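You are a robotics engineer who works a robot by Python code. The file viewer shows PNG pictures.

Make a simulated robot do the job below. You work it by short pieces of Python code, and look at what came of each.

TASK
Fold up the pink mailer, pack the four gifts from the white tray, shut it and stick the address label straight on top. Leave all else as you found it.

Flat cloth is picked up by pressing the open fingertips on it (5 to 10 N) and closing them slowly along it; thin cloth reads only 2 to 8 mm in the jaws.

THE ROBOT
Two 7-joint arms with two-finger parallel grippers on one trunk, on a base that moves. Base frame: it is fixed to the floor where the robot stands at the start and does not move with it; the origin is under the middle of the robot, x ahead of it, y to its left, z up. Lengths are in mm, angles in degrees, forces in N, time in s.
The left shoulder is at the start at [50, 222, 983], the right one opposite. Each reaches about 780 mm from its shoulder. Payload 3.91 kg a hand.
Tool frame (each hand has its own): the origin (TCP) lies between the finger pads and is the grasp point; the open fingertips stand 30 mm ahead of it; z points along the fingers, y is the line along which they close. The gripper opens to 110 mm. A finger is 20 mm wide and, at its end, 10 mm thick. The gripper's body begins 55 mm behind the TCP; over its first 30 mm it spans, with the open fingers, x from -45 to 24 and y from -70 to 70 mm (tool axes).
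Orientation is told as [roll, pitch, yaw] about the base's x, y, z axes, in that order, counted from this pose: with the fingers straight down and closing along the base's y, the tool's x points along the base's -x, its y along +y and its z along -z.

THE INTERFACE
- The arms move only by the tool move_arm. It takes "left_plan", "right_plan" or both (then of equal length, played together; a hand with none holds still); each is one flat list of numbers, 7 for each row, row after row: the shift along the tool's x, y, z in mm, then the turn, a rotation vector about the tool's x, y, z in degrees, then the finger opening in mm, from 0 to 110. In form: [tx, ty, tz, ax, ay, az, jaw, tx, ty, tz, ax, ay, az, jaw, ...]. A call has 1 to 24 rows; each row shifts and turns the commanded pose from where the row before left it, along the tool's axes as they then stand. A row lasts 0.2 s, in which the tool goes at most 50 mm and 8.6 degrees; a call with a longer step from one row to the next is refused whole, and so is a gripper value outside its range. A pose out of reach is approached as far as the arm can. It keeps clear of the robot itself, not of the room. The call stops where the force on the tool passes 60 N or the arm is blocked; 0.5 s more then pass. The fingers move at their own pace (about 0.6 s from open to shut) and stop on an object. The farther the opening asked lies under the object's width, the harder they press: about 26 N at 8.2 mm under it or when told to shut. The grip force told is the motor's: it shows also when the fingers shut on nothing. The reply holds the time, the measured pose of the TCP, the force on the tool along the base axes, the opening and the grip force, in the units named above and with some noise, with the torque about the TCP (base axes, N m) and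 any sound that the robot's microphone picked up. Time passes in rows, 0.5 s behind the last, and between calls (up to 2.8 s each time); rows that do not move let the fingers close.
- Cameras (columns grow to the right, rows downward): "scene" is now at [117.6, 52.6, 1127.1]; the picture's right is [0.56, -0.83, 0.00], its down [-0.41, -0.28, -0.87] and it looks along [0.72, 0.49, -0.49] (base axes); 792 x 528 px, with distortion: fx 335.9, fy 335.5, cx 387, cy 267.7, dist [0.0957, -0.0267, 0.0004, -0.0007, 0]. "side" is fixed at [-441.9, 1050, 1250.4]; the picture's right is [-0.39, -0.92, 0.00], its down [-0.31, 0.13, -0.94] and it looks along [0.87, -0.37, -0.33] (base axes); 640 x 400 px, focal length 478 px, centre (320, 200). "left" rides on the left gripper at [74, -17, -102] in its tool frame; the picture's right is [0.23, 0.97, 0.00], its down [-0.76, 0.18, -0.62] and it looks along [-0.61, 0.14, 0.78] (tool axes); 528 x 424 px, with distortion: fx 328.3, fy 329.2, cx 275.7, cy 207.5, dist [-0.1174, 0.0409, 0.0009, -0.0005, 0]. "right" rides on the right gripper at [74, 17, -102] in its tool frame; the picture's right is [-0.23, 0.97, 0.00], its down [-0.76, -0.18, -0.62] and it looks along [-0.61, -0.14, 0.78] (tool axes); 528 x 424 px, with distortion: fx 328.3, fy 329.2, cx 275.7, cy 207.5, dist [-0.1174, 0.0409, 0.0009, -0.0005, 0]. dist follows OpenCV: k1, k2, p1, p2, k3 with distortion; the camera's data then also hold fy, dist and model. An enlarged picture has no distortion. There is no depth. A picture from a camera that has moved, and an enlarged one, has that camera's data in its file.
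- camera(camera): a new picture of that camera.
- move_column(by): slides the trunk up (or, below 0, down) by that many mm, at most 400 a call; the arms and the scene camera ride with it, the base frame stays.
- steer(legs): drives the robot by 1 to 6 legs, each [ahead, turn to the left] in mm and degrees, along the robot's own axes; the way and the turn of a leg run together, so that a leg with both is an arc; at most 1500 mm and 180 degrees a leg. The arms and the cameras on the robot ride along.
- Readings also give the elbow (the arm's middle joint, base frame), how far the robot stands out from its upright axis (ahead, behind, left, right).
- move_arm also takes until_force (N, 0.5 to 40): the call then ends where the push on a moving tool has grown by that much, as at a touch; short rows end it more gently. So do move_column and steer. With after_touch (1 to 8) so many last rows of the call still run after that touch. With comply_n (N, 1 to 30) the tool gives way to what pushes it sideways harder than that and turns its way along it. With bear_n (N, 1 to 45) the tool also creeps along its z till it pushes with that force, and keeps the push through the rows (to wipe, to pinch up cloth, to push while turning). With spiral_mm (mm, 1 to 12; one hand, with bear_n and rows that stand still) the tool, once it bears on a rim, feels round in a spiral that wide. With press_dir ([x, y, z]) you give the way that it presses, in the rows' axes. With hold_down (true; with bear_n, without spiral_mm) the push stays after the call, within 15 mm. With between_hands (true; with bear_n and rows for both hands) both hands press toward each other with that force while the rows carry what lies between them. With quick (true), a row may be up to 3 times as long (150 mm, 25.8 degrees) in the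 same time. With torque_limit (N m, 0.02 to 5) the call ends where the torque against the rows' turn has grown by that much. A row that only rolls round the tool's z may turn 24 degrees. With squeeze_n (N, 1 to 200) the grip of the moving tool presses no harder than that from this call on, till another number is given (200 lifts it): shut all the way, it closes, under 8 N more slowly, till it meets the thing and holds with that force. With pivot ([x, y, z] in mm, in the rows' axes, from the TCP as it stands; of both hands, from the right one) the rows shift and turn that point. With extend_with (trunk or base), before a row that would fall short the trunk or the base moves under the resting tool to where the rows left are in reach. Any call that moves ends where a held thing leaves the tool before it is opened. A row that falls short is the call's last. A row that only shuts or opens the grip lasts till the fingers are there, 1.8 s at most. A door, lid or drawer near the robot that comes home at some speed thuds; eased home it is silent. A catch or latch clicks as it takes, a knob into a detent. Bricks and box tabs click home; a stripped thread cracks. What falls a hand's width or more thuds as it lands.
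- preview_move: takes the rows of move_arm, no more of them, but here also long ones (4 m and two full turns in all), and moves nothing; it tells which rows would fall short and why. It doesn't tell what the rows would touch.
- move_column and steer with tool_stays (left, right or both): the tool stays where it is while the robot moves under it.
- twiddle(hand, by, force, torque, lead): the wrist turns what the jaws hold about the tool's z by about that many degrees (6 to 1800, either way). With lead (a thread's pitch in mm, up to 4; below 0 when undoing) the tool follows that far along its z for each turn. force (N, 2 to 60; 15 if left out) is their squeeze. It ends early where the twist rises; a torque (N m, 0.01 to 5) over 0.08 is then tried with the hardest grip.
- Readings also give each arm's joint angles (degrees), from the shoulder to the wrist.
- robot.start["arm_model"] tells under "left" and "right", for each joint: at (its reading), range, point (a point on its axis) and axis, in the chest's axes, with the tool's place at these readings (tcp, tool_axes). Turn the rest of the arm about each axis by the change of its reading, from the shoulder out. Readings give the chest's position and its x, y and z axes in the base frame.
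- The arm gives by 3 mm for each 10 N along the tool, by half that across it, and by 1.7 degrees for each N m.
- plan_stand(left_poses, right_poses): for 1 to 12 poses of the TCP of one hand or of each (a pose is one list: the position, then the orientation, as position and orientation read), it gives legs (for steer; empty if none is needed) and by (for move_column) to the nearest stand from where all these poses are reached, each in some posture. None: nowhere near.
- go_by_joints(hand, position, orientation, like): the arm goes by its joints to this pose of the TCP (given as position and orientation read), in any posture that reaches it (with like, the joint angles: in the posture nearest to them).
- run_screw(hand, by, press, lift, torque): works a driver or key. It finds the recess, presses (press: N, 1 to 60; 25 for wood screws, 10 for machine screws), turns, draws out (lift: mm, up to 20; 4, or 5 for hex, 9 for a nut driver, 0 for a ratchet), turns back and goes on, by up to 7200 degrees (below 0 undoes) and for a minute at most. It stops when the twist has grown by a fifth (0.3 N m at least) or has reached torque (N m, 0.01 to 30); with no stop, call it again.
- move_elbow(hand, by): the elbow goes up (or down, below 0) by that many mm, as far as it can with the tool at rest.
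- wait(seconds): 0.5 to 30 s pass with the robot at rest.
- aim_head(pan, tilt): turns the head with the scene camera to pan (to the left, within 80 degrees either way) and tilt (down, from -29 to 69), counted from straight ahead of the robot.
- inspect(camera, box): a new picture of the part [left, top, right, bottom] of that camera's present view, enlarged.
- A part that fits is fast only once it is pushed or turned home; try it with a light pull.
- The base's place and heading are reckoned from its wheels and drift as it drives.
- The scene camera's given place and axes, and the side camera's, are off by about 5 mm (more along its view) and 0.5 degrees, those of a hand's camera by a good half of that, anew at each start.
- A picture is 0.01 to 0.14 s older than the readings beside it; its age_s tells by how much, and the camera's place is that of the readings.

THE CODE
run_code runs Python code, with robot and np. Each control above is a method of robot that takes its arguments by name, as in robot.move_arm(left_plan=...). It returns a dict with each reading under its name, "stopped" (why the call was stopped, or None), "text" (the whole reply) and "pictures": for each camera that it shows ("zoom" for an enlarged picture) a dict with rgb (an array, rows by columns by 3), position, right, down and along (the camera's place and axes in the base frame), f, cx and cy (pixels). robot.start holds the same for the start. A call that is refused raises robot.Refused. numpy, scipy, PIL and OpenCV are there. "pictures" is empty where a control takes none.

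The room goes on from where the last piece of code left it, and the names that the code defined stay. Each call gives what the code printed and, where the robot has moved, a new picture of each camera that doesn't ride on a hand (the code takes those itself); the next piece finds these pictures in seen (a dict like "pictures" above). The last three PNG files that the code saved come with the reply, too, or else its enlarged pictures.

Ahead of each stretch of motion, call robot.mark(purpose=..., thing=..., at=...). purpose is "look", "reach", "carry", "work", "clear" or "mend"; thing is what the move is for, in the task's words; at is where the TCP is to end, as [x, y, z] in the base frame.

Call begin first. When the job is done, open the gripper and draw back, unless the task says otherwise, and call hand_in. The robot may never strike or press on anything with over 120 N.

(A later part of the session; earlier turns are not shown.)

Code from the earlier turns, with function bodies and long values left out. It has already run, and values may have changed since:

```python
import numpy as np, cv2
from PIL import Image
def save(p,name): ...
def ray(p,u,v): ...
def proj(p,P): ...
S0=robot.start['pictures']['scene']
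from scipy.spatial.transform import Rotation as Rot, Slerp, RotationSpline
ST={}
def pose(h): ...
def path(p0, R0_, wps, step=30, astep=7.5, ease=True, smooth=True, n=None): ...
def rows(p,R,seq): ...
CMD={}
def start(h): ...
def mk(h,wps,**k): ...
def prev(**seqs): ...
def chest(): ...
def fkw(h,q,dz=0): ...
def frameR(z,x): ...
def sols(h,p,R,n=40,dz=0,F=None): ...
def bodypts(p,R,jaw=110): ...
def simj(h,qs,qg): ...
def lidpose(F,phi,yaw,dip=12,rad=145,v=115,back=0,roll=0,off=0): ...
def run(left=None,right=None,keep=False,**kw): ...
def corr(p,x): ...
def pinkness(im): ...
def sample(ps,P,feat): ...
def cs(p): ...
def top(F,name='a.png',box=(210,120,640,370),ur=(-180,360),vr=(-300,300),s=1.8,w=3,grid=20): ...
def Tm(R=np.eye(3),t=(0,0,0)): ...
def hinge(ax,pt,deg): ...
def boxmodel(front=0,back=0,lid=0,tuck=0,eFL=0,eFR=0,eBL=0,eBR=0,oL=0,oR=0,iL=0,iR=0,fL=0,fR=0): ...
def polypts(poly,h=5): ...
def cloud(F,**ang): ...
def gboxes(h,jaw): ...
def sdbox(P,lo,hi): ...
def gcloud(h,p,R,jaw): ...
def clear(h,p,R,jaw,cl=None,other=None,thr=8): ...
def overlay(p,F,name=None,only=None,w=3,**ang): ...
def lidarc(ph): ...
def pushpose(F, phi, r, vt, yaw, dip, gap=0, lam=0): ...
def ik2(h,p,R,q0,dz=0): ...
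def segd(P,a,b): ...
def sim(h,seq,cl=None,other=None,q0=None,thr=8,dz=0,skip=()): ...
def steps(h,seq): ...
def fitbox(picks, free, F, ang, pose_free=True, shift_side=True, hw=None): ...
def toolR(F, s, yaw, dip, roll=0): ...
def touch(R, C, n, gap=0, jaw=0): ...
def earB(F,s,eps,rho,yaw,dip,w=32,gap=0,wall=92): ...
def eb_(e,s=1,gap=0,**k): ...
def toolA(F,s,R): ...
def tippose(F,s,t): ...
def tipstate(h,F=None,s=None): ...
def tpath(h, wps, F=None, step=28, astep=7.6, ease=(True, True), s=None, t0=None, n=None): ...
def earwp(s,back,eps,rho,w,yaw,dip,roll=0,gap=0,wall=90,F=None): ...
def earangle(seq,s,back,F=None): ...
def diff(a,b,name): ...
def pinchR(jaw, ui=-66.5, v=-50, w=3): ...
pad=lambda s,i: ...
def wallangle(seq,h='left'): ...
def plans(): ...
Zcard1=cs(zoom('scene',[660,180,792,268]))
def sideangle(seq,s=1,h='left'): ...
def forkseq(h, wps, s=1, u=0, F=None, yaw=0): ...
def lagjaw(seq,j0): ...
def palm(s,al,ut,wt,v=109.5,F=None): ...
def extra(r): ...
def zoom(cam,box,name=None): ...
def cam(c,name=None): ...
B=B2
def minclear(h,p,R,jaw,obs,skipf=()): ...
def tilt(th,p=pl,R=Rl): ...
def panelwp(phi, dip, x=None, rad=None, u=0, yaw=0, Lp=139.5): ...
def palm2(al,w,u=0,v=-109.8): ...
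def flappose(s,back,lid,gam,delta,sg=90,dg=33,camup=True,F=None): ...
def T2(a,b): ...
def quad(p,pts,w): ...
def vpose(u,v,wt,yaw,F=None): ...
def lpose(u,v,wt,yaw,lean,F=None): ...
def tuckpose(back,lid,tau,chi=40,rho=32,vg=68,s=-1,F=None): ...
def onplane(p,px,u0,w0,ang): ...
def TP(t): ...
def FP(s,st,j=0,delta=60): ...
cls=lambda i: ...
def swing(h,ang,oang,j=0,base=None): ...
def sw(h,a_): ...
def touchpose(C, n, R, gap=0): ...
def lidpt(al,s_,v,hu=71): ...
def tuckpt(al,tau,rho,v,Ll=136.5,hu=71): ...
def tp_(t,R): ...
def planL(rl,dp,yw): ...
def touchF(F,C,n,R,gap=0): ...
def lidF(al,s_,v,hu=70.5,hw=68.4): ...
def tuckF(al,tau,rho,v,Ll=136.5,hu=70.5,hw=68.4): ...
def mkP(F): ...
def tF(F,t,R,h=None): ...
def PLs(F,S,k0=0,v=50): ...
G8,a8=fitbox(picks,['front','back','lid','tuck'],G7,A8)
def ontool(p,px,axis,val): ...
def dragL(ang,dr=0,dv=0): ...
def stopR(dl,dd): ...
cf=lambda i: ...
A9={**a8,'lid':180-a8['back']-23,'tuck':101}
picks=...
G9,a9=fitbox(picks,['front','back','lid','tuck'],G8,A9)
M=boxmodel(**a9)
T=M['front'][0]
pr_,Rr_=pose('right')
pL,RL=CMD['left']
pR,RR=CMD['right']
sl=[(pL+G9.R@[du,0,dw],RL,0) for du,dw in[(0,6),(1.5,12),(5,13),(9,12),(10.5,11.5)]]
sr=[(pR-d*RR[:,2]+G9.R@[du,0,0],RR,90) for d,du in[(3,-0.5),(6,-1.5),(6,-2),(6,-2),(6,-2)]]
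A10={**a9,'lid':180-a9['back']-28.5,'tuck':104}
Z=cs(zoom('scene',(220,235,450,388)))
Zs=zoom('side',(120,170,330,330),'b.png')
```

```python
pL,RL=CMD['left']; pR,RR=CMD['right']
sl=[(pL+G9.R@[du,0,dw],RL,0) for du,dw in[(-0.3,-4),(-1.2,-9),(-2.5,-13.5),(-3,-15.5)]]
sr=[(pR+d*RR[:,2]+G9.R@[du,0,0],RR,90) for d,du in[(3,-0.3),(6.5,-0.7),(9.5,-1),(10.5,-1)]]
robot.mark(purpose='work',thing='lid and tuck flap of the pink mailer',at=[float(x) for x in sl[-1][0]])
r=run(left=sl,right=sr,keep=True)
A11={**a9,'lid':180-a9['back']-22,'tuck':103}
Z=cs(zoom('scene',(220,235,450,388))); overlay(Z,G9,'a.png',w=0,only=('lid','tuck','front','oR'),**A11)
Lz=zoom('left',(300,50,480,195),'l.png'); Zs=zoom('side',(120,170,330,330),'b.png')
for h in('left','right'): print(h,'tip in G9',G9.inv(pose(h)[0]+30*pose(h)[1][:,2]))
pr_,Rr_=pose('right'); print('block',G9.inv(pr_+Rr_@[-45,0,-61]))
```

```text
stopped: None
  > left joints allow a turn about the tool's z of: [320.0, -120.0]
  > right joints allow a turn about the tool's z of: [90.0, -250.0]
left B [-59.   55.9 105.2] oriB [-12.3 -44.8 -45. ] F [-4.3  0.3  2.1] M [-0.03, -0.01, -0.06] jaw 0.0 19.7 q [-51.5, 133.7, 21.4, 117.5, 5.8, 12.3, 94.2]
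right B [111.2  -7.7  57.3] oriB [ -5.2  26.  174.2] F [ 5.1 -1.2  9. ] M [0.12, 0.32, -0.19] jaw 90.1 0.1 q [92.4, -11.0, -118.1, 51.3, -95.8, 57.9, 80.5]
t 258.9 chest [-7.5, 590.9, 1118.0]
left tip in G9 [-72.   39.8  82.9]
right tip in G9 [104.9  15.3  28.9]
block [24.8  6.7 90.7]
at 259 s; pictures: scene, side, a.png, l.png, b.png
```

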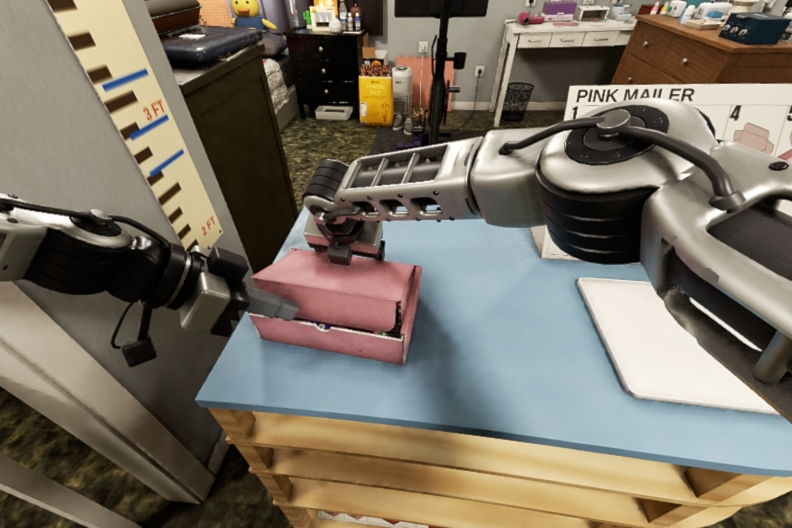

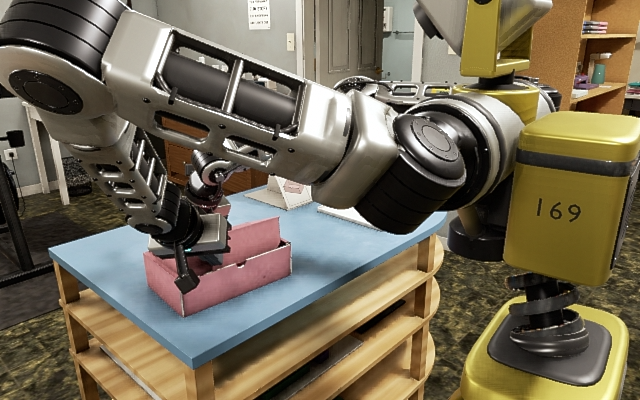

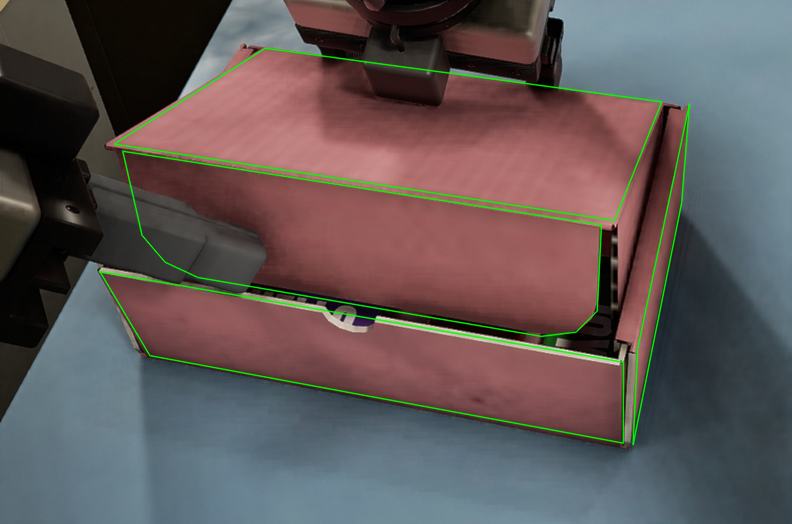

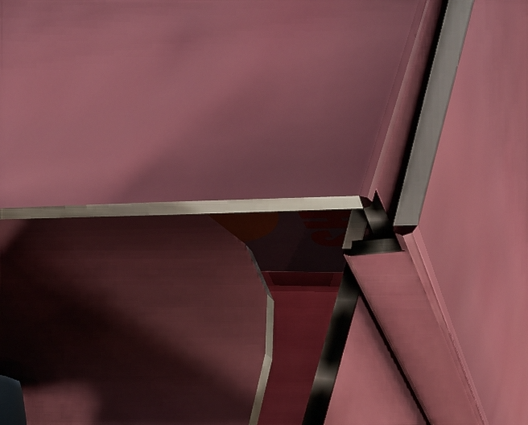

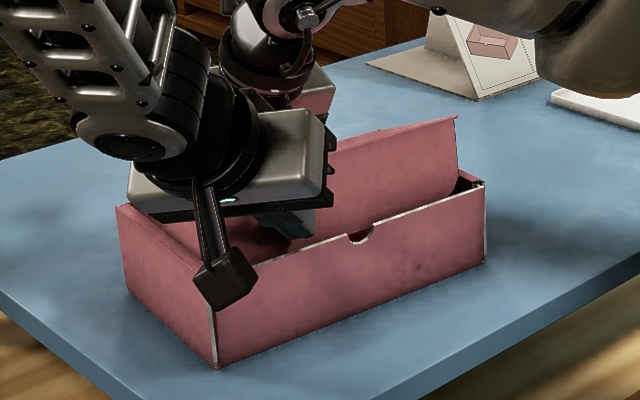

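```python
pL,RL=CMD['left']; pR,RR=CMD['right']
offs={h:pose(h)[0]-CMD[h][0] for h in('left','right')}; print(offs)
o0={'left':np.array([0,0,1.]),'right':np.zeros(3)}
Rp=toolR(B,1,20,52,80)
def onlid(al,gap=0,F=G9,s_=113,v=58): 
    p,R=touchF(F,*lidF(al,s_,v,hu=69.4),Rp,gap=gap); return p-o0['left'],R,0
sl=[(pL+G9.R@[-7,0,1.5],RL,0),(pL+G9.R@[-17,0,7],RL,0)]
CMD['left']=sl[-1][:2]
sl+=mk('left',[(*tF(G9,[-86,47,118],RL),0),(*tF(G9,[-66,52,138],Rp),0),(*onlid(21,12)[:2],0),(*onlid(21,3)[:2],0)],step=20,ease=False)
CMD['left']=(pL,RL)
sr=[(pR+d*RR[:,2],RR,90) for d in(1.5,3)]
Gc=cloud(G9,**{**a9,'lid':180-a9['back']-21,'tuck':95})
sim('left',sl,Gc,other=('right',*pose('right'),90),thr=9)
for x in sl: print(G9.inv(x[0]+30*x[1][:,2]).round(0),end=' ')
r=prev(left=sl,right=sr+[sr[-1]]*(len(sl)-2))
```

```text
{'left': array([-0.8, -2.8,  1. ]), 'right': array([3.3, 3. , 5.5])}
l 0 ['front/f+ 5', 'tuck/f+ -1'] 
l 4 ['j2=140'] 
l 5 ['j2=140'] 
l 6 ['j2=140'] 
l 7 ['lid/f- 2', 'j2=139'] [-53. 139.  32. 102. -21.  33. 119.]
[-77.  42.  83.] [-87.  42.  89.] [-87.  45. 109.] [-83.  49. 126.] [-69.  51. 138.] [-48.  54. 136.] [-25.  56. 130.] [-24.  56. 117.] {'left': 8, 'right': 8} every row is in reach
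at 259 s; pictures: scene, side
```

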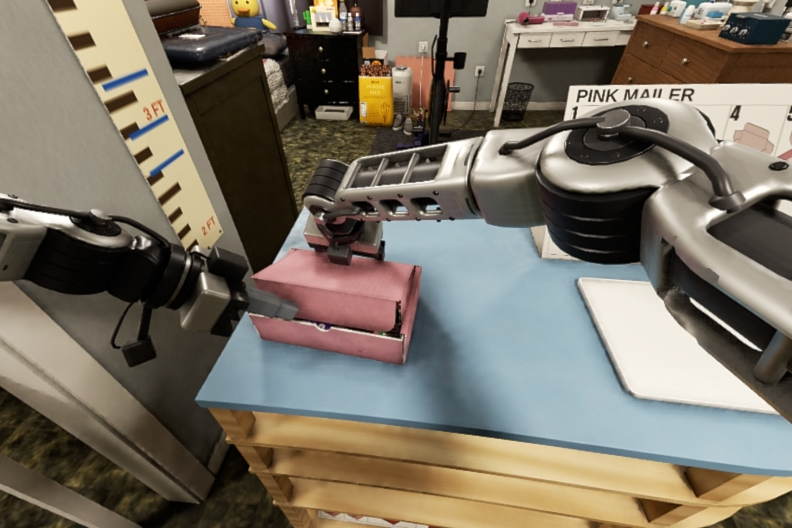

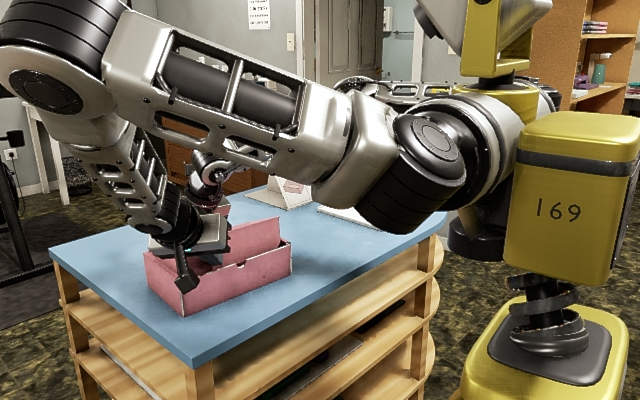

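```python
robot.mark(purpose='reach',thing='lid of the pink mailer',at=[float(x) for x in sl[-1][0]])
r=run(left=sl,right=sr,keep=True)
Z=cs(zoom('scene',(220,235,450,388))); overlay(Z,G9,'a.png',w=0,only=('lid','front','oR'),**{**A11,'lid':180-a9['back']-19})
Lz=cam('left','l.png'); Zs=zoom('side',(120,170,330,330),'b.png')
for h in('left','right'): print(h,'tip in G9',G9.inv(pose(h)[0]+30*pose(h)[1][:,2]))
```

```text
stopped: None
  > left joints allow a turn about the tool's z of: [310.0, -70.0]
  > right joints allow a turn about the tool's z of: [90.0, -250.0]
left B [ -5.9  63.2 143.3] oriB [ -7.7 -37.5 -57.5] F [-0.5 -0.1  0.3] M [0.01, 0.04, -0.02] jaw 0.0 20.9 q [-50.3, 142.1, 27.5, 101.7, -12.6, 31.7, 113.5]
right B [111.1  -5.8  55.1] oriB [ -4.8  25.5 174.5] F [ 2.5 -0.1  8.1] M [-0.06, 0.45, -0.14] jaw 90.1 0.1 q [92.3, -11.3, -117.7, 50.4, -95.1, 58.5, 79.3]
t 261.0 chest [-7.0, 589.7, 1114.7]
left tip in G9 [-23.9  54.  118.2]
right tip in G9 [104.4  17.   26.6]
at 261 s; pictures: scene, side, a.png, l.png, b.png
```

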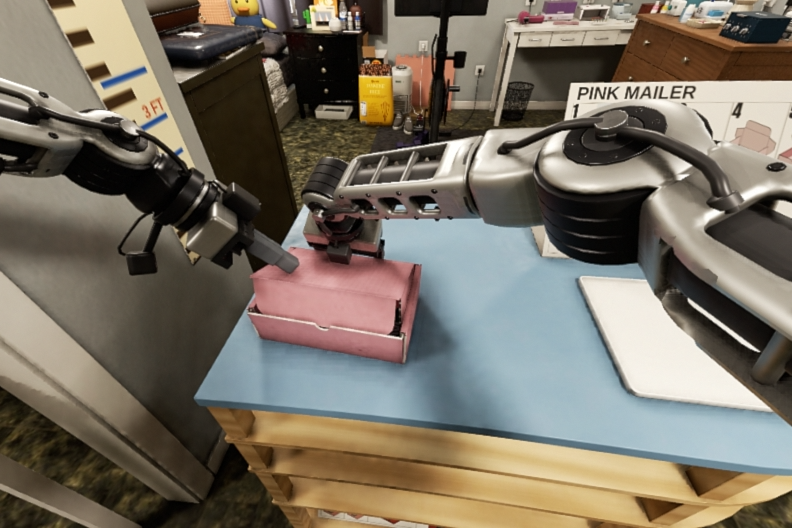

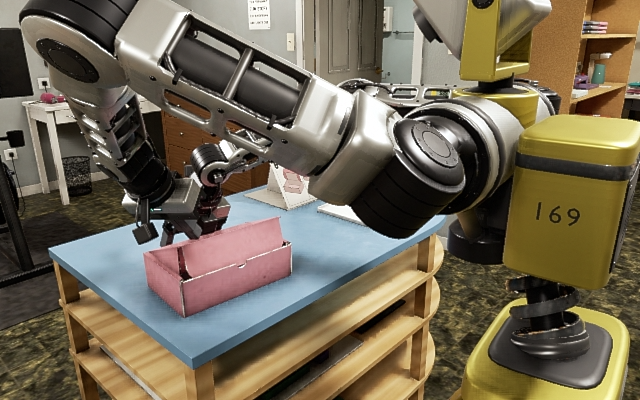

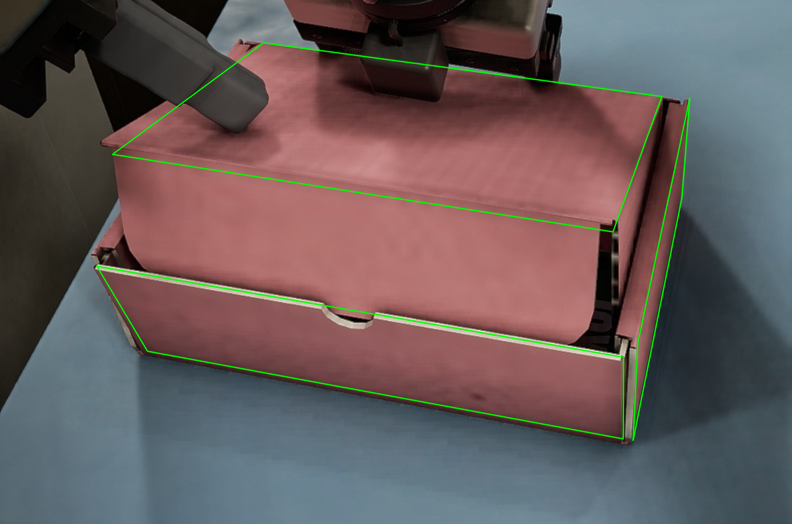

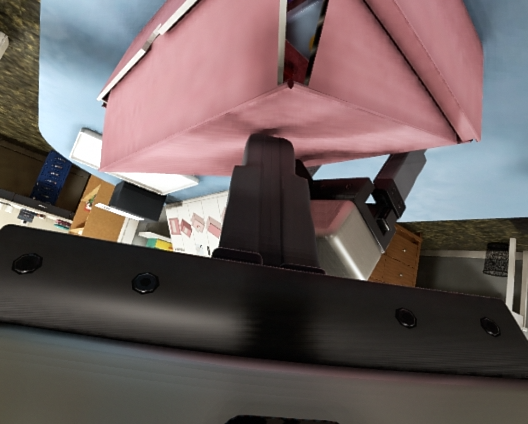

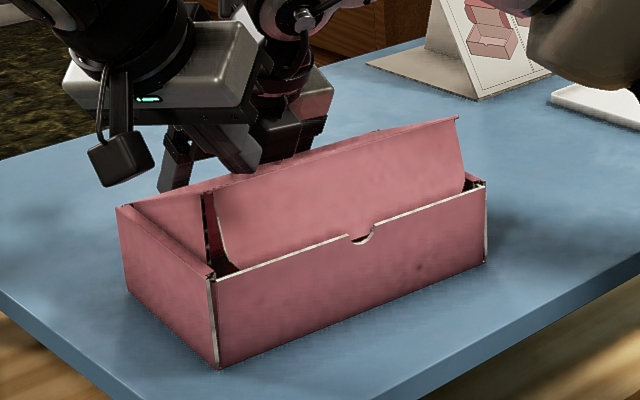

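```python
sl=[onlid(al) for al in(19,14,9,5,2.5)]
robot.mark(purpose='work',thing='lid of the pink mailer',at=[float(x) for x in onlid(-1)[0]])
r=run(left=sl,keep=True)
print('left tip',G9.inv(pose('left')[0]+30*pose('left')[1][:,2]))
Z=cs(zoom('scene',(220,235,450,388),'a.png'))
Zs=zoom('side',(120,190,330,330),'b.png')
```

```text
stopped: None
  > left joints allow a turn about the tool's z of: [310.0, -70.0]
left B [-23.2  60.  106.5] oriB [ -7.5 -37.7 -57.4] F [ 1.6 -1.1  1.9] M [0.01, -0.05, 0.01] jaw 0.0 20.4 q [-54.0, 140.7, 26.6, 105.4, -13.4, 25.5, 110.7]
right B [109.5  -6.3  50.6] oriB [ -4.5  25.9 175. ] F [ 0.   0.  -0.5] M [0.02, 0.01, -0.02] jaw 90.1 0.0 q [91.9, -11.5, -118.4, 50.8, -95.9, 57.9, 80.1]
t 262.2 chest [-6.8, 590.1, 1114.7]
left tip [-40.6  49.   81.5]
at 262 s; pictures: scene, side, a.png, b.png
```

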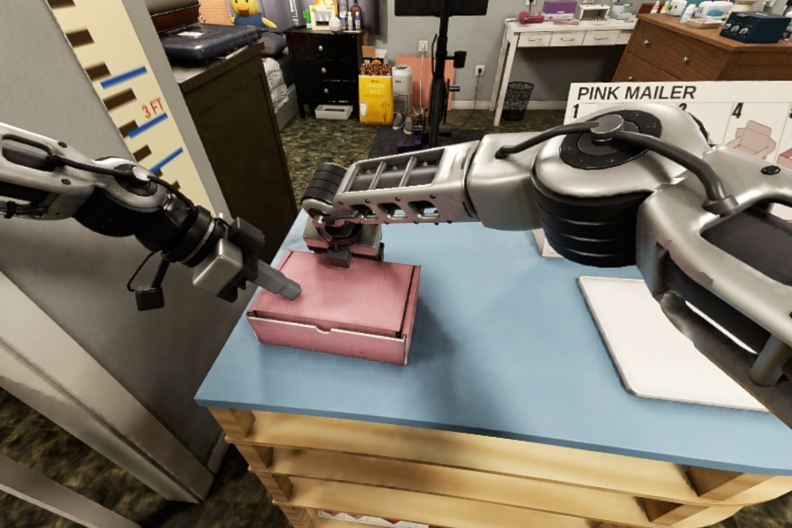

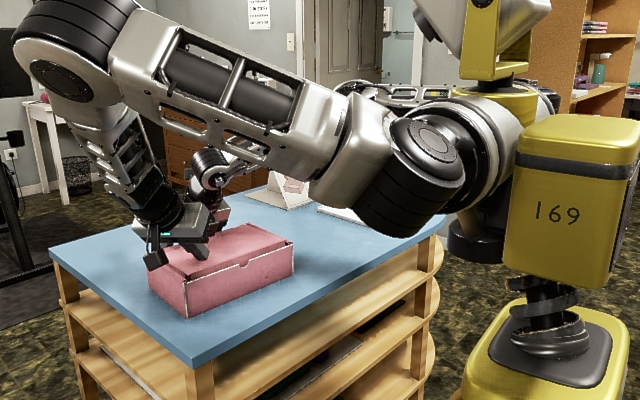

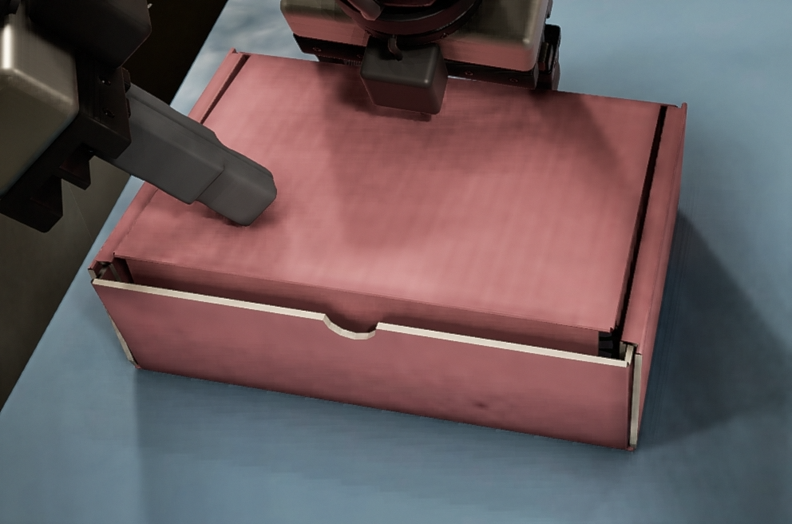

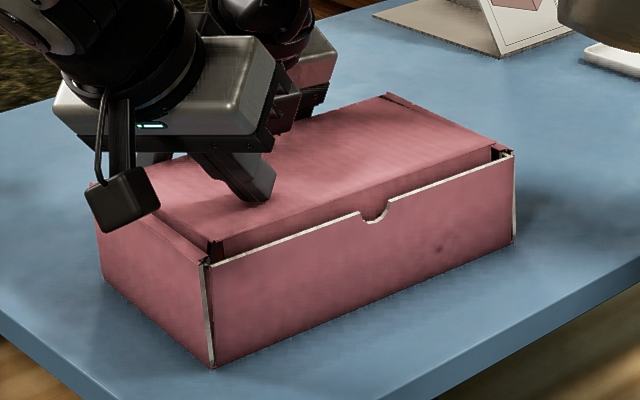

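```python
pL,RL=CMD['left']
sl=[(pL+[0,0,-d],RL,0) for d in(3,6,9,12,15)]
r=run(left=sl,until_force=5)
print('left tip',G9.inv(pose('left')[0]+30*pose('left')[1][:,2]))
Z=cs(zoom('scene',(220,235,450,388),'a.png'))
Zs=zoom('side',(120,190,330,330),'b.png')
```

```text
stopped: stopped in row 4 (left hand): the force on the tool changed by as much as was asked; the commanded pose now lies on the row's line, as far along as the tool got
  > left joints allow a turn about the tool's z of: [310.0, -70.0]
  > stopped in row 4 (left hand): the force on the tool changed by as much as was asked; the commanded pose now lies on the row's line, as far along as the tool got
left B [-24.   61.3 101.5] oriB [ -7.8 -37.6 -57.3] F [-0.1  1.2  1.8] M [0.02, -0.06, -0.03] jaw 0.0 19.8 q [-54.7, 140.8, 26.6, 105.2, -13.2, 25.2, 110.3]
right B [109.7  -6.4  50.8] oriB [ -4.5  25.9 175. ] F [ 0.  -0.2 -0.4] M [-0.02, 0.04, 0.04] jaw 90.1 0.1 q [92.0, -11.5, -118.4, 50.8, -96.0, 57.9, 80.1]
t 263.4 chest [-6.9, 590.0, 1114.6]
left tip [-41.7  50.2  76.5]
at 263 s; pictures: scene, side, a.png, b.png
```

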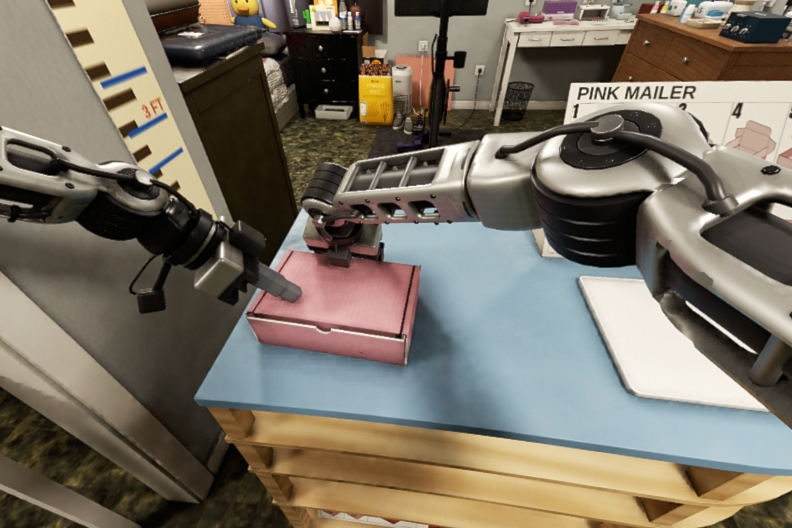

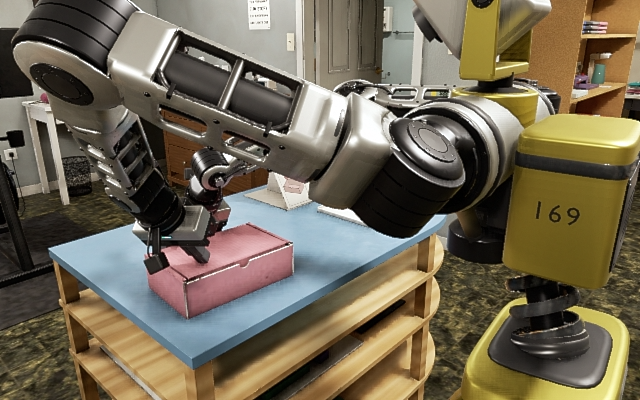

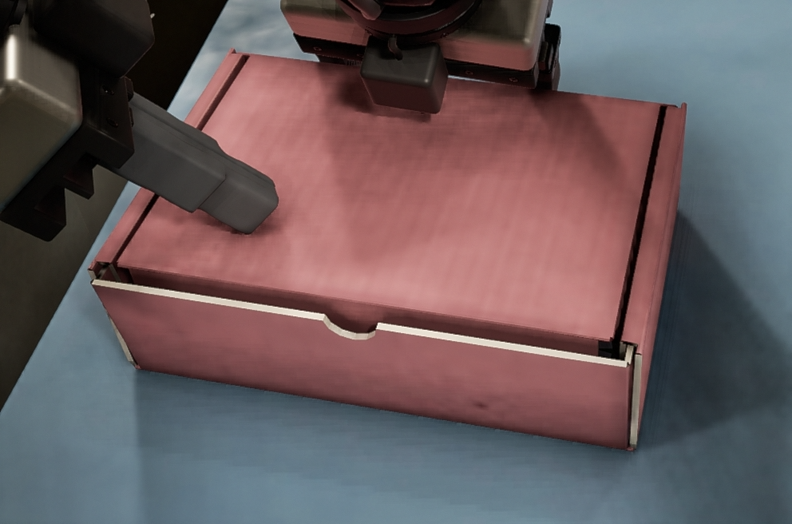

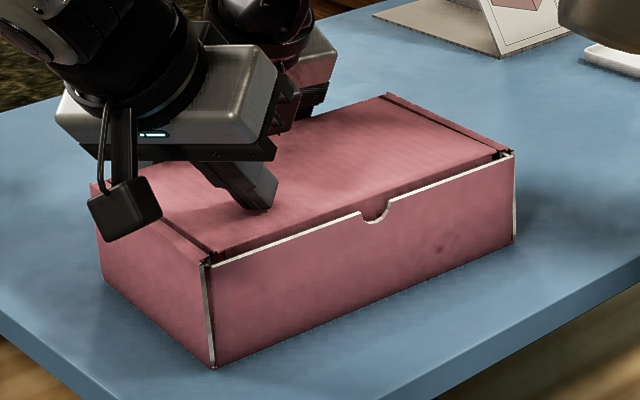

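```python
pics={k:v for k,v in globals().items() if isinstance(v,dict) and 'rgb' in v}
for k,v in pics.items():
    try:
        P=B([90,-700,100]); uv=proj(v,P)[0]; h_,w_=np.asarray(v['rgb']).shape[:2]
        vis=((P-v['position'])@v['along'])>0 and 0<uv[0]<w_ and 0<uv[1]<h_
        if vis: print(k,np.round(v['position']),round(v['f']),uv.round(0))
    except Exception as e: print(k,e)
save(Zcard1,'a.png')
```

```text
L0 [ 264.  377. 1108.] 328 [149. 361.]
S0 [ 118.   53. 1127.] 336 [452. 207.]
D0 [-442. 1050. 1250.] 478 [396. 157.]
Zs_ [-442. 1050. 1250.] 478 [396. 157.]
Ll [157. 984. 934.] 328 [106. 184.]
Lz [ 221. 1029.  981.] 328 [124. 223.]
at 263 s; pictures: a.png
```

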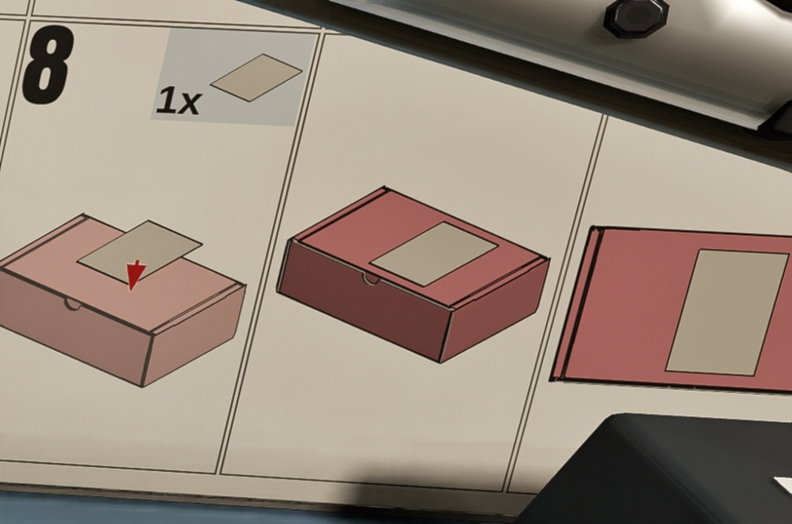

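```python
Ll=cam('left'); uv=proj(Ll,B([90,-700,80]))[0]; print(uv)
Lp=zoom('left',(uv[0]-50,uv[1]-40,uv[0]+50,uv[1]+40),'l.png')
im=np.asarray(S0['rgb']).astype(np.uint8)[170:250,400:520]; Image.fromarray(cv2.resize(im,None,fx=6,fy=6,interpolation=cv2.INTER_CUBIC)).save('a.png')
import glob,os; print(sorted(glob.glob('*.png')))
```

```text
[127.7 232.4]
['a.png', 'b.png', 'c.png', 'l.png', 'r.png', 's.png']
at 263 s; pictures: l.png, a.png
```

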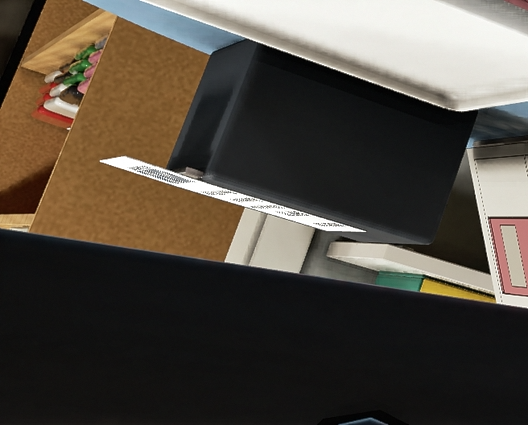

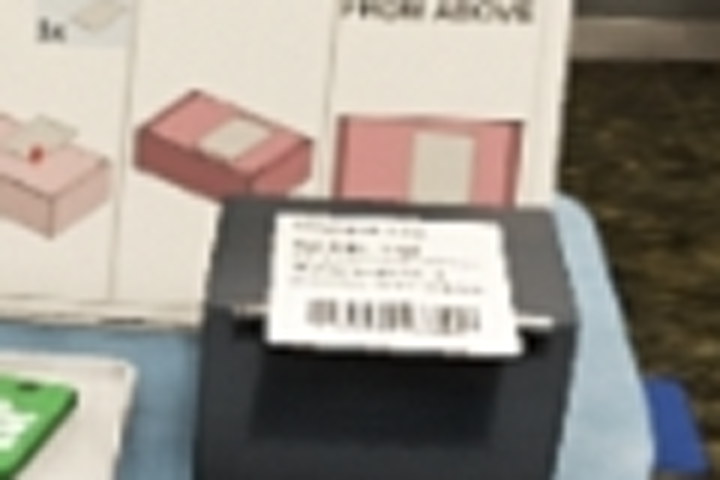

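```python
for n,a_,b_ in[('near L',(444.7,227.7),(128,156)),('near R',(487,229),(100,161)),('far L',(445.3,205.3),(367,230)),('far R',(483,207),(330,231))]:
    print(n,T2((S0,*a_),(Lp,*b_)))
def onv(p,px,v):
    o,d=ray(p,*px); o=B.inv(o); d=B.R.T@d; return (o+d*(v-o[1])/d[1]).round(1)
print('printer left face',[onv(Lp,px,-647) for px in[(252,42),(205,172),(432,243),(478,112)]])
```

```text
near L (array([  22. , -689.7,   78.3]), [3.7, 3.7])
near R (array([  21.3, -765. ,   79.9]), [4.7, 4.7])
far L (array([ 136.3, -687.8,   80.4]), [5.7, 5.7])
far R (array([ 138.6, -766. ,   80.4]), [5.3, 5.3])
printer left face [array([  45.2, -647. ,   11.5]), array([  46.9, -647. ,   74.7]), array([ 155.2, -647. ,   74.9]), array([ 155.2, -647. ,    6.1])]
at 263 s; pictures: none, as the robot has not moved
```

```python
CMD.clear()
pR,RR=pose('right'); pL,RL=pose('left')
Rl=toolR(B,-1,90,18,0); sl_=Slerp([0,1],Rot.from_matrix([RR,Rl]))
sr=mk('right',[(pR-30*RR[:,2]+G9.R@[4,0,4],RR,90),(*tF(G9,[95,0,105],sl_(0.05).as_matrix()),90),(*tF(B,[60,-220,150],sl_(0.38).as_matrix()),40),(*tF(B,[-15,-540,140],sl_(0.82).as_matrix()),40),(*tF(B,[-28,-722,100],Rl),40)],step=46,astep=8)
sl=[(pL,RL,0)]*6+[(pL+[0,0,d],RL,0) for d in(4,12,22,28)]
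Gc=cloud(G9,**{**a9,'lid':180-a9['back'],'tuck':88})
q=sim('right',sr,Gc,other=('left',pL,RL,0),thr=9)
Rg=toolR(B,-1,90,0,0)
q=sim('right',[(*tF(B,[10,-727,80],toolR(B,-1,90,8,0)),20),(*tF(B,[38,-727,78],Rg),20)],None,q0=q,thr=12)
print('elbow',B.inv(fkw('right',q)[2][3]))
r=robot.preview_move(right_plan=rows(*start('right'),sr+[(*tF(B,[38,-727,78],Rg),20)])); print(r['text'],len(sr),steps('right',sr))
for x in sr: print(B.inv(x[0]+30*x[1][:,2]).round(0),end=' ')
```

```text
r 0 ['back/f- 0', 'lid/f- 0'] 
r 10 ['j4=137'] 
r 11 ['j4=141'] 
r 12 ['j4=143'] 
r 13 ['j5=-164'] 
r 14 ['j5=-164'] 
r 15 ['j5=-159'] 
r 20 [] [  87.  116. -117.   96. -143.  -17.  -45.]
r 1 ['table/body 8'] [  80.   91. -134.   77.  -94.  -53.  -77.]
elbow [-352.5 -653.9  299.2]
every row is in reach 21 (np.float64(48.23850024617266), np.float64(6.706995228863668))
[116.  -5.  43.] [113. -13.  87.] [112. -28. 113.] [105. -58. 126.] [ 94. -99. 136.] [  80. -145.  144.] [  67. -191.  148.] [  57. -233.  150.] [  47. -272.  151.] [  36. -311.  151.] [  26. -351.  150.] [  17. -391.  149.] [   7. -430.  147.] [  -1. -469.  145.] [  -9. -508.  142.] [ -16. -547.  139.] [ -21. -585.  134.] [ -25. -624.  126.] [ -27. -663.  116.] [ -28. -703.  106.] [ -28. -722.  100.]
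at 263 s; pictures: scene, side
```

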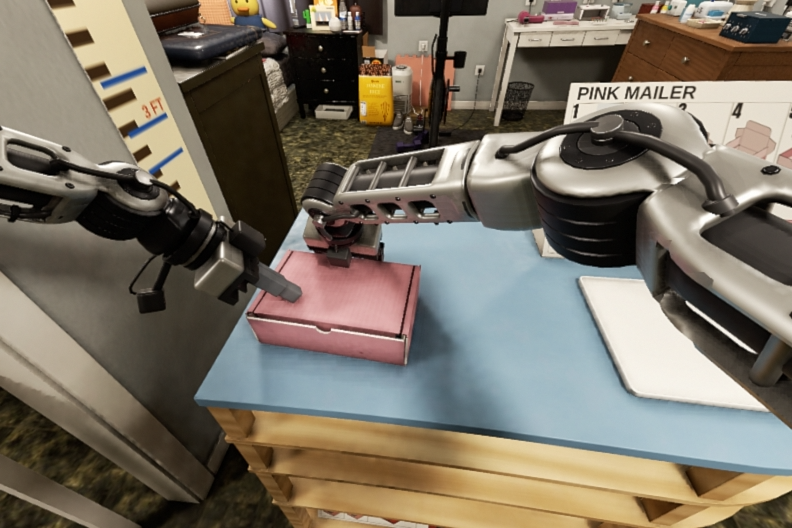

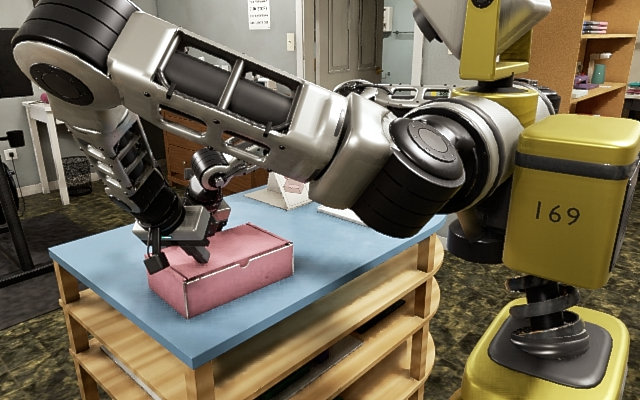

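```python
def tryplan(yw,verbose=True):
    Rl=toolR(B,-1,yw,16,0); sl_=Slerp([0,1],Rot.from_matrix([RR,Rl]))
    s1=mk('right',[(pR-30*RR[:,2]+G9.R@[5,0,4],RR,90),(*tF(G9,[95,0,102],sl_(0.03).as_matrix()),90),(*tF(B,[85,-220,125],sl_(0.3).as_matrix()),40),(*tF(B,[20,-520,130],sl_(0.72).as_matrix()),40),(*tF(B,[-25,-660,112],sl_(0.95).as_matrix()),40),(*tF(B,[-28,-730,98],Rl),40)],step=46,astep=8)
    Rg=toolR(B,-1,yw,0,0); g=tF(B,[38,-730,78],Rg)
    s2=path(*s1[-1][:2],[(*g,20)])
    s3=path(*g,[(*tF(B,[15,-725,100],Rg),0),(*tF(B,[5,-560,108],toolR(B,-1,yw,3,0)),0),(*tF(B,[10,-300,112],toolR(B,-1,yw+2,7,0)),0),(*tF(B,[-15,-35,105],toolR(B,-1,yw+6,11,0)),0),(*tF(B,[-15,-35,90],toolR(B,-1,yw+6,11,0)),0)],step=46)
    q=np.array(ST['right_joint angles'])
    for i,x in enumerate(s1+s2+s3):
        q,e,a_=ik2('right',x[0],x[1],q)
        if verbose and (i%2==0 or e>1): print(i,B.inv(x[0]+30*x[1][:,2]).round(0),q.round(0),round(e,1),B.inv(fkw('right',q)[2][3]).round(0))
    al=s1+s2+s3; idx=np.unique(np.r_[np.linspace(0,len(al)-1,23).round().astype(int),len(s1)+len(s2)-1])
    r=robot.preview_move(right_plan=rows(*start('right'),[al[i] for i in idx])); print(r['text'])
    return s1
s1=tryplan(90)
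```

```text
0 [117.  -5.  44.] [  94.  -10. -115.   54.  -97.   61.   81.] 0.0 [-108. -259.  326.]
2 [112. -30. 107.] [ 102.   -4. -112.   65.  -98.   68.   79.] 0.0 [-104. -288.  368.]
4 [ 102. -107.  119.] [ 108.    8. -116.   85. -104.   68.   79.] 0.0 [-103. -351.  400.]
6 [  88. -203.  125.] [ 115.   22. -124.  105. -114.   68.   77.] 0.0 [-120. -426.  424.]
8 [  73. -284.  126.] [ 117.   37. -128.  119. -127.   71.   70.] 0.0 [-146. -499.  415.]
10 [  58. -365.  128.] [ 115.   57. -129.  129. -144.   74.   55.] 0.0 [-199. -580.  377.]
12 [  40. -444.  129.] [ 111.   81. -127.  135. -158.   67.   32.] 0.0 [-294. -641.  326.]
14 [  20. -521.  130.] [ 118.  105. -133.  134. -164.   50.    5.] 0.0 [-408. -653.  272.]
16 [  -5. -596.  123.] [ 115.  123. -128.  126. -156.   26.  -28.] 0.0 [-490. -629.  239.]
18 [ -27. -671.  110.] [ 100.  123. -122.  110. -145.   -2.  -46.] 0.0 [-505. -630.  277.]
20 [ -28. -730.   98.] [  91.  116. -121.   94. -143.  -20.  -46.] 0.0 [-475. -644.  301.]
22 [   5. -730.   88.] [ 109.  111. -138.   86. -130.  -27.  -61.] 0.0 [-445. -648.  268.]
24 [  38. -730.   78.] [  80.   91. -134.   76.  -94.  -54.  -76.] 0.0 [-351. -654.  299.]
26 [   6. -716.  102.] [  77.  102. -125.   88. -100.  -48.  -79.] 0.0 [-403. -656.  313.]
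28 [  -0. -648.  106.] [  78.  106. -124.  104.  -89.  -43.  -98.] 0.0 [-424. -654.  317.]
30 [   5. -563.  108.] [  78.  103. -124.  119.  -70.  -47. -122.] 0.0 [-407. -656.  313.]
32 [   5. -493.  110.] [  76.   95. -125.  129.  -56.  -57. -139.] 0.0 [-368. -656.  305.]
34 [   8. -423.  111.] [  75.   82. -124.  135.  -45.  -72. -150.] 0.0 [-303. -643.  288.]
36 [  10. -352.  112.] [  76.   64. -124.  137.  -35.  -89. -155.] 0.0 [-224. -602.  268.]
38 [   9. -281.  112.] [  76.   45. -121.  134.  -25. -103. -157.] 0.0 [-156. -534.  250.]
40 [   2. -193.  111.] [  75.   24. -116.  126.  -13. -115. -158.] 0.0 [-112. -434.  234.]
42 [  -7. -104.  110.] [  61.   10. -101.  112.  -20. -115. -172.] 2.1 [-128. -362.  169.]
43 [-11. -69. 108.] [  61.    3. -100.  106.  -19. -115. -172.] 3.5 [-131. -326.  167.]
44 [-14. -45. 107.] [  61.   -2. -100.  100.  -18. -115. -172.] 3.6 [-136. -301.  166.]
45 [-15. -35. 105.] [  60.   -4.  -99.   98.  -17. -115. -172.] 3.6 [-140. -290.  165.]
46 [-15. -35.  90.] [  58.   -5. -100.   96.  -19. -115. -172.] 0.2 [-147. -288.  155.]
right hand would fall short: row 23 (row 23: joint 6, 7 at its end (1 is at the shoulder); short by 52.0 mm and 2.0 degrees; another posture of the arm reaches the last pose; with extend_with the robot looks for a place from which the rows are in reach)
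at 263 s; pictures: scene, side
```

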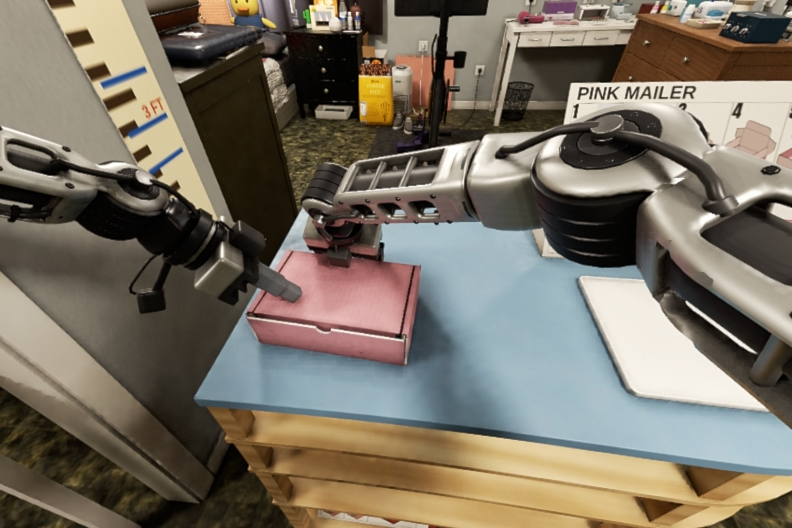

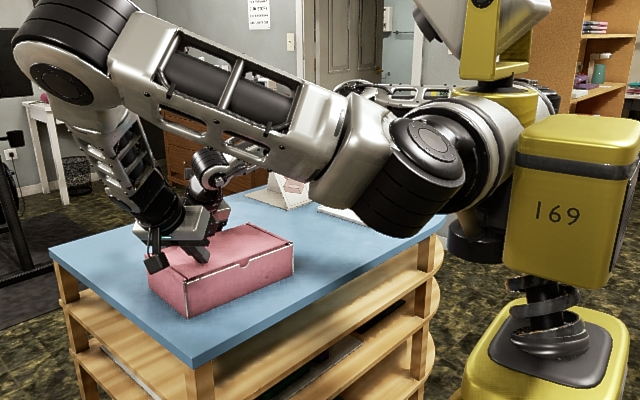

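```python
s1=tryplan(72)
```

```text
0 [117.  -5.  43.] [  94.  -10. -115.   54.  -97.   61.   81.] 0.0 [-108. -259.  325.]
2 [112. -28. 107.] [ 102.   -4. -112.   66.  -98.   67.   80.] 0.0 [-104. -289.  367.]
4 [103. -98. 118.] [ 108.    8. -117.   86. -106.   66.   80.] 0.0 [-103. -351.  399.]
6 [  90. -190.  124.] [ 115.   22. -124.  106. -117.   65.   79.] 0.0 [-120. -429.  422.]
8 [  76. -268.  126.] [ 116.   39. -128.  120. -133.   67.   71.] 0.0 [-148. -507.  410.]
10 [  62. -345.  128.] [ 114.   60. -129.  130. -148.   66.   53.] 0.0 [-208. -589.  369.]
12 [  46. -420.  129.] [ 109.   84. -126.  134. -159.   55.   29.] 0.0 [-307. -645.  319.]
14 [  27. -494.  130.] [ 109.  105. -125.  131. -158.   35.    1.] 0.0 [-410. -654.  284.]
16 [   5. -566.  127.] [  93.  115. -113.  121. -145.    8.  -27.] 0.0 [-466. -646.  300.]
18 [ -19. -637.  116.] [  73.  115. -106.  104. -146.  -21.  -35.] 0.0 [-462. -646.  340.]
20 [ -29. -711.  102.] [  64.  108. -106.   82. -146.  -45.  -38.] 0.0 [-424. -653.  340.]
22 [ -17. -730.   95.] [  63.  101. -109.   72. -140.  -53.  -41.] 0.0 [-396. -656.  327.]
24 [  27. -730.   81.] [  58.   87. -115.   57. -120.  -66.  -49.] 0.0 [-332. -650.  289.]
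26 [  24. -728.   93.] [  57.   88. -114.   58. -118.  -68.  -51.] 0.0 [-337. -651.  291.]
28 [  -1. -688.  105.] [  59.   98. -111.   78. -121.  -60.  -59.] 0.0 [-380. -656.  320.]
30 [   3. -604.  107.] [  61.  102. -109.   98. -113.  -48.  -75.] 0.0 [-400. -656.  330.]
32 [   5. -528.  109.] [  64.  102. -110.  113.  -98.  -41.  -96.] 0.0 [-399. -656.  327.]
34 [   7. -458.  111.] [  64.   97. -111.  124.  -78.  -41. -120.] 0.0 [-377. -656.  316.]
36 [  10. -387.  112.] [  65.   87. -110.  132.  -58.  -49. -142.] 0.0 [-332. -650.  294.]
38 [  10. -317.  112.] [  67.   73. -112.  135.  -44.  -62. -156.] 0.0 [-268. -627.  266.]
40 [   6. -239.  112.] [  74.   52. -118.  135.  -33.  -81. -161.] 0.0 [-180. -562.  251.]
42 [  -2. -147.  110.] [  79.   27. -120.  128.  -19.  -98. -158.] 0.0 [-111. -447.  253.]
44 [-11. -69. 108.] [  81.    8. -119.  118.   -6. -104. -155.] 0.0 [ -96. -352.  259.]
46 [-15. -35. 105.] [  83.   -0. -119.  111.    1. -105. -152.] 0.0 [ -98. -309.  269.]
every row is in reach
at 263 s; pictures: scene, side
```

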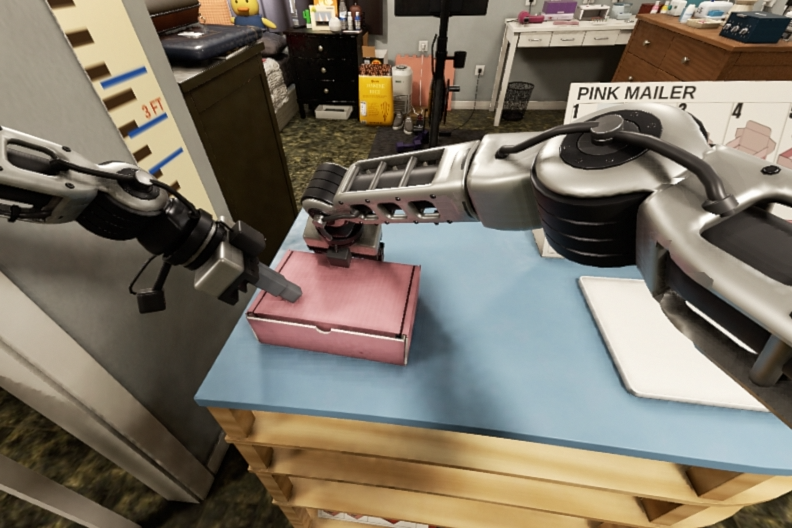

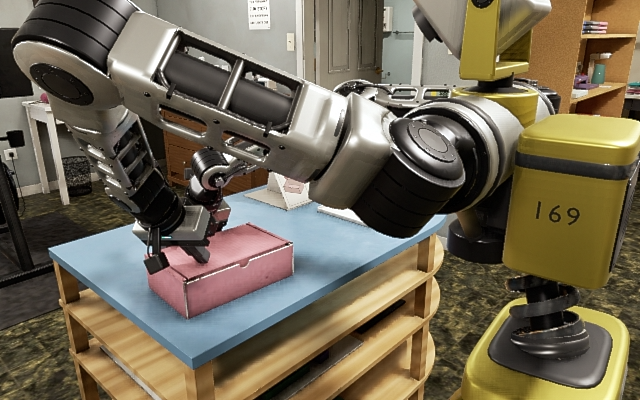

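```python
sl=[(pL,RL,0)]*6+[(pL+[0,0,d],RL,0) for d in(4,12,22,28)]
q=sim('right',s1,Gc,other=('left',pL,RL,0),thr=7); print(len(s1),steps('right',s1))
robot.mark(purpose='reach',thing='address label on the printer',at=[float(x) for x in s1[-1][0]])
r=run(left=sl,right=s1,keep=True)
print('elbow',B.inv(np.array(ST['right_elbow'])))
Z=cs(zoom('scene',(220,235,450,388),'a.png'))
Zs=zoom('side',(120,190,330,330),'b.png'); Rr=cam('right','r.png')
```

```text
r 0 ['back/f- 1', 'lid/f- 1'] 
r 12 ['j5=-159'] 
r 13 ['j5=-161'] 
r 14 ['j5=-158'] 
r 21 [] [  61.  104. -106.   74. -144.  -50.  -38.]
22 (np.float64(46.26763120152144), np.float64(6.75315252308135))
stopped: None
  > left joints allow a turn about the tool's z of: [310.0, -70.0]
  > right joints allow a turn about the tool's z of: [220.0, -140.0]
left B [-24.5  59.3 130.5] oriB [ -7.7 -37.4 -57.4] F [-0.2 -0.5  0. ] M [-0.02, -0.01, 0.03] jaw 0.0 20.5 q [-49.7, 141.1, 25.6, 106.2, -12.7, 27.8, 112.5]
right B [ -55.9 -737.6  105.9] oriB [ 74.3  -0.1 -71.9] F [ 0.4 -0.6 -0.7] M [0.02, 0.04, -0.03] jaw 39.8 0.2 q [61.7, 104.1, -107.3, 74.3, -143.5, -50.8, -39.3]
t 268.3 chest [-6.9, 590.1, 1115.1]
elbow [-408.4 -655.6  335. ]
at 268 s; pictures: scene, side, a.png, b.png, r.png
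```

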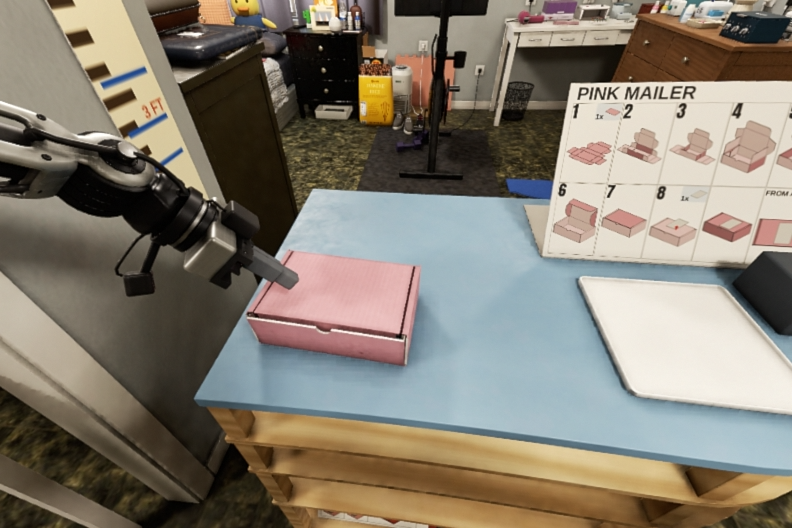

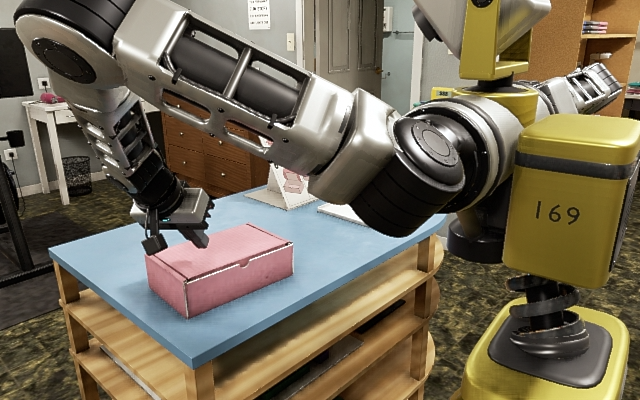

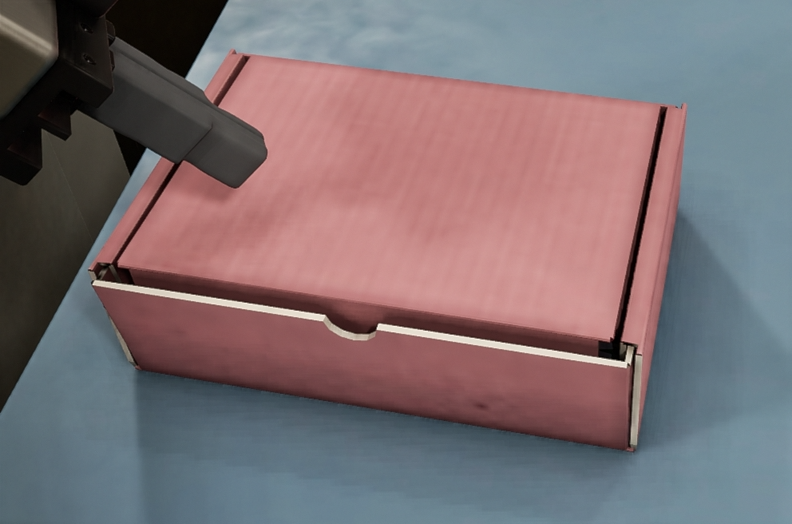

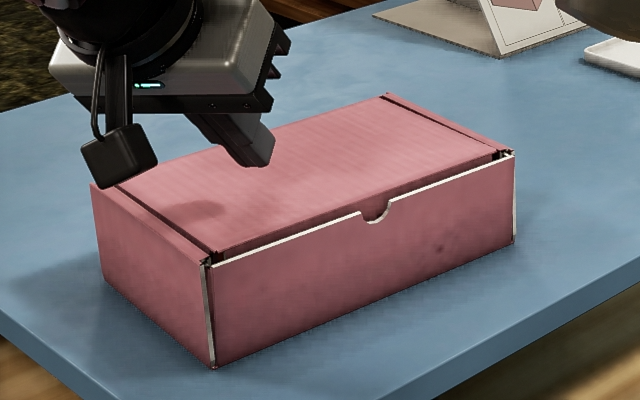

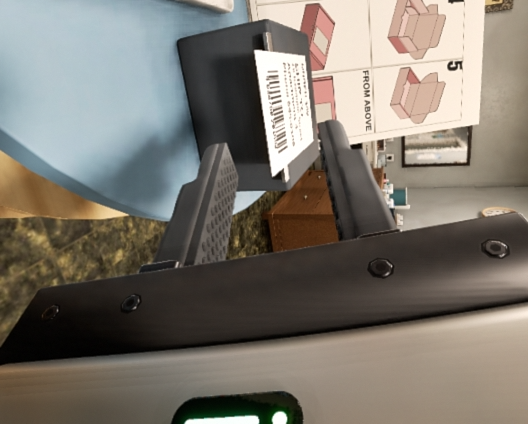

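```python
H1=zoom('right',(200,25,400,186),'r.png')
Ll=cam('left'); uv=proj(Ll,B([80,-727,70]))[0]; print(uv)
Lp=zoom('left',(uv[0]-44,uv[1]-35,uv[0]+44,uv[1]+35),'l.png')
```

```text
[127.5 217.4]
at 268 s; pictures: r.png, l.png
```

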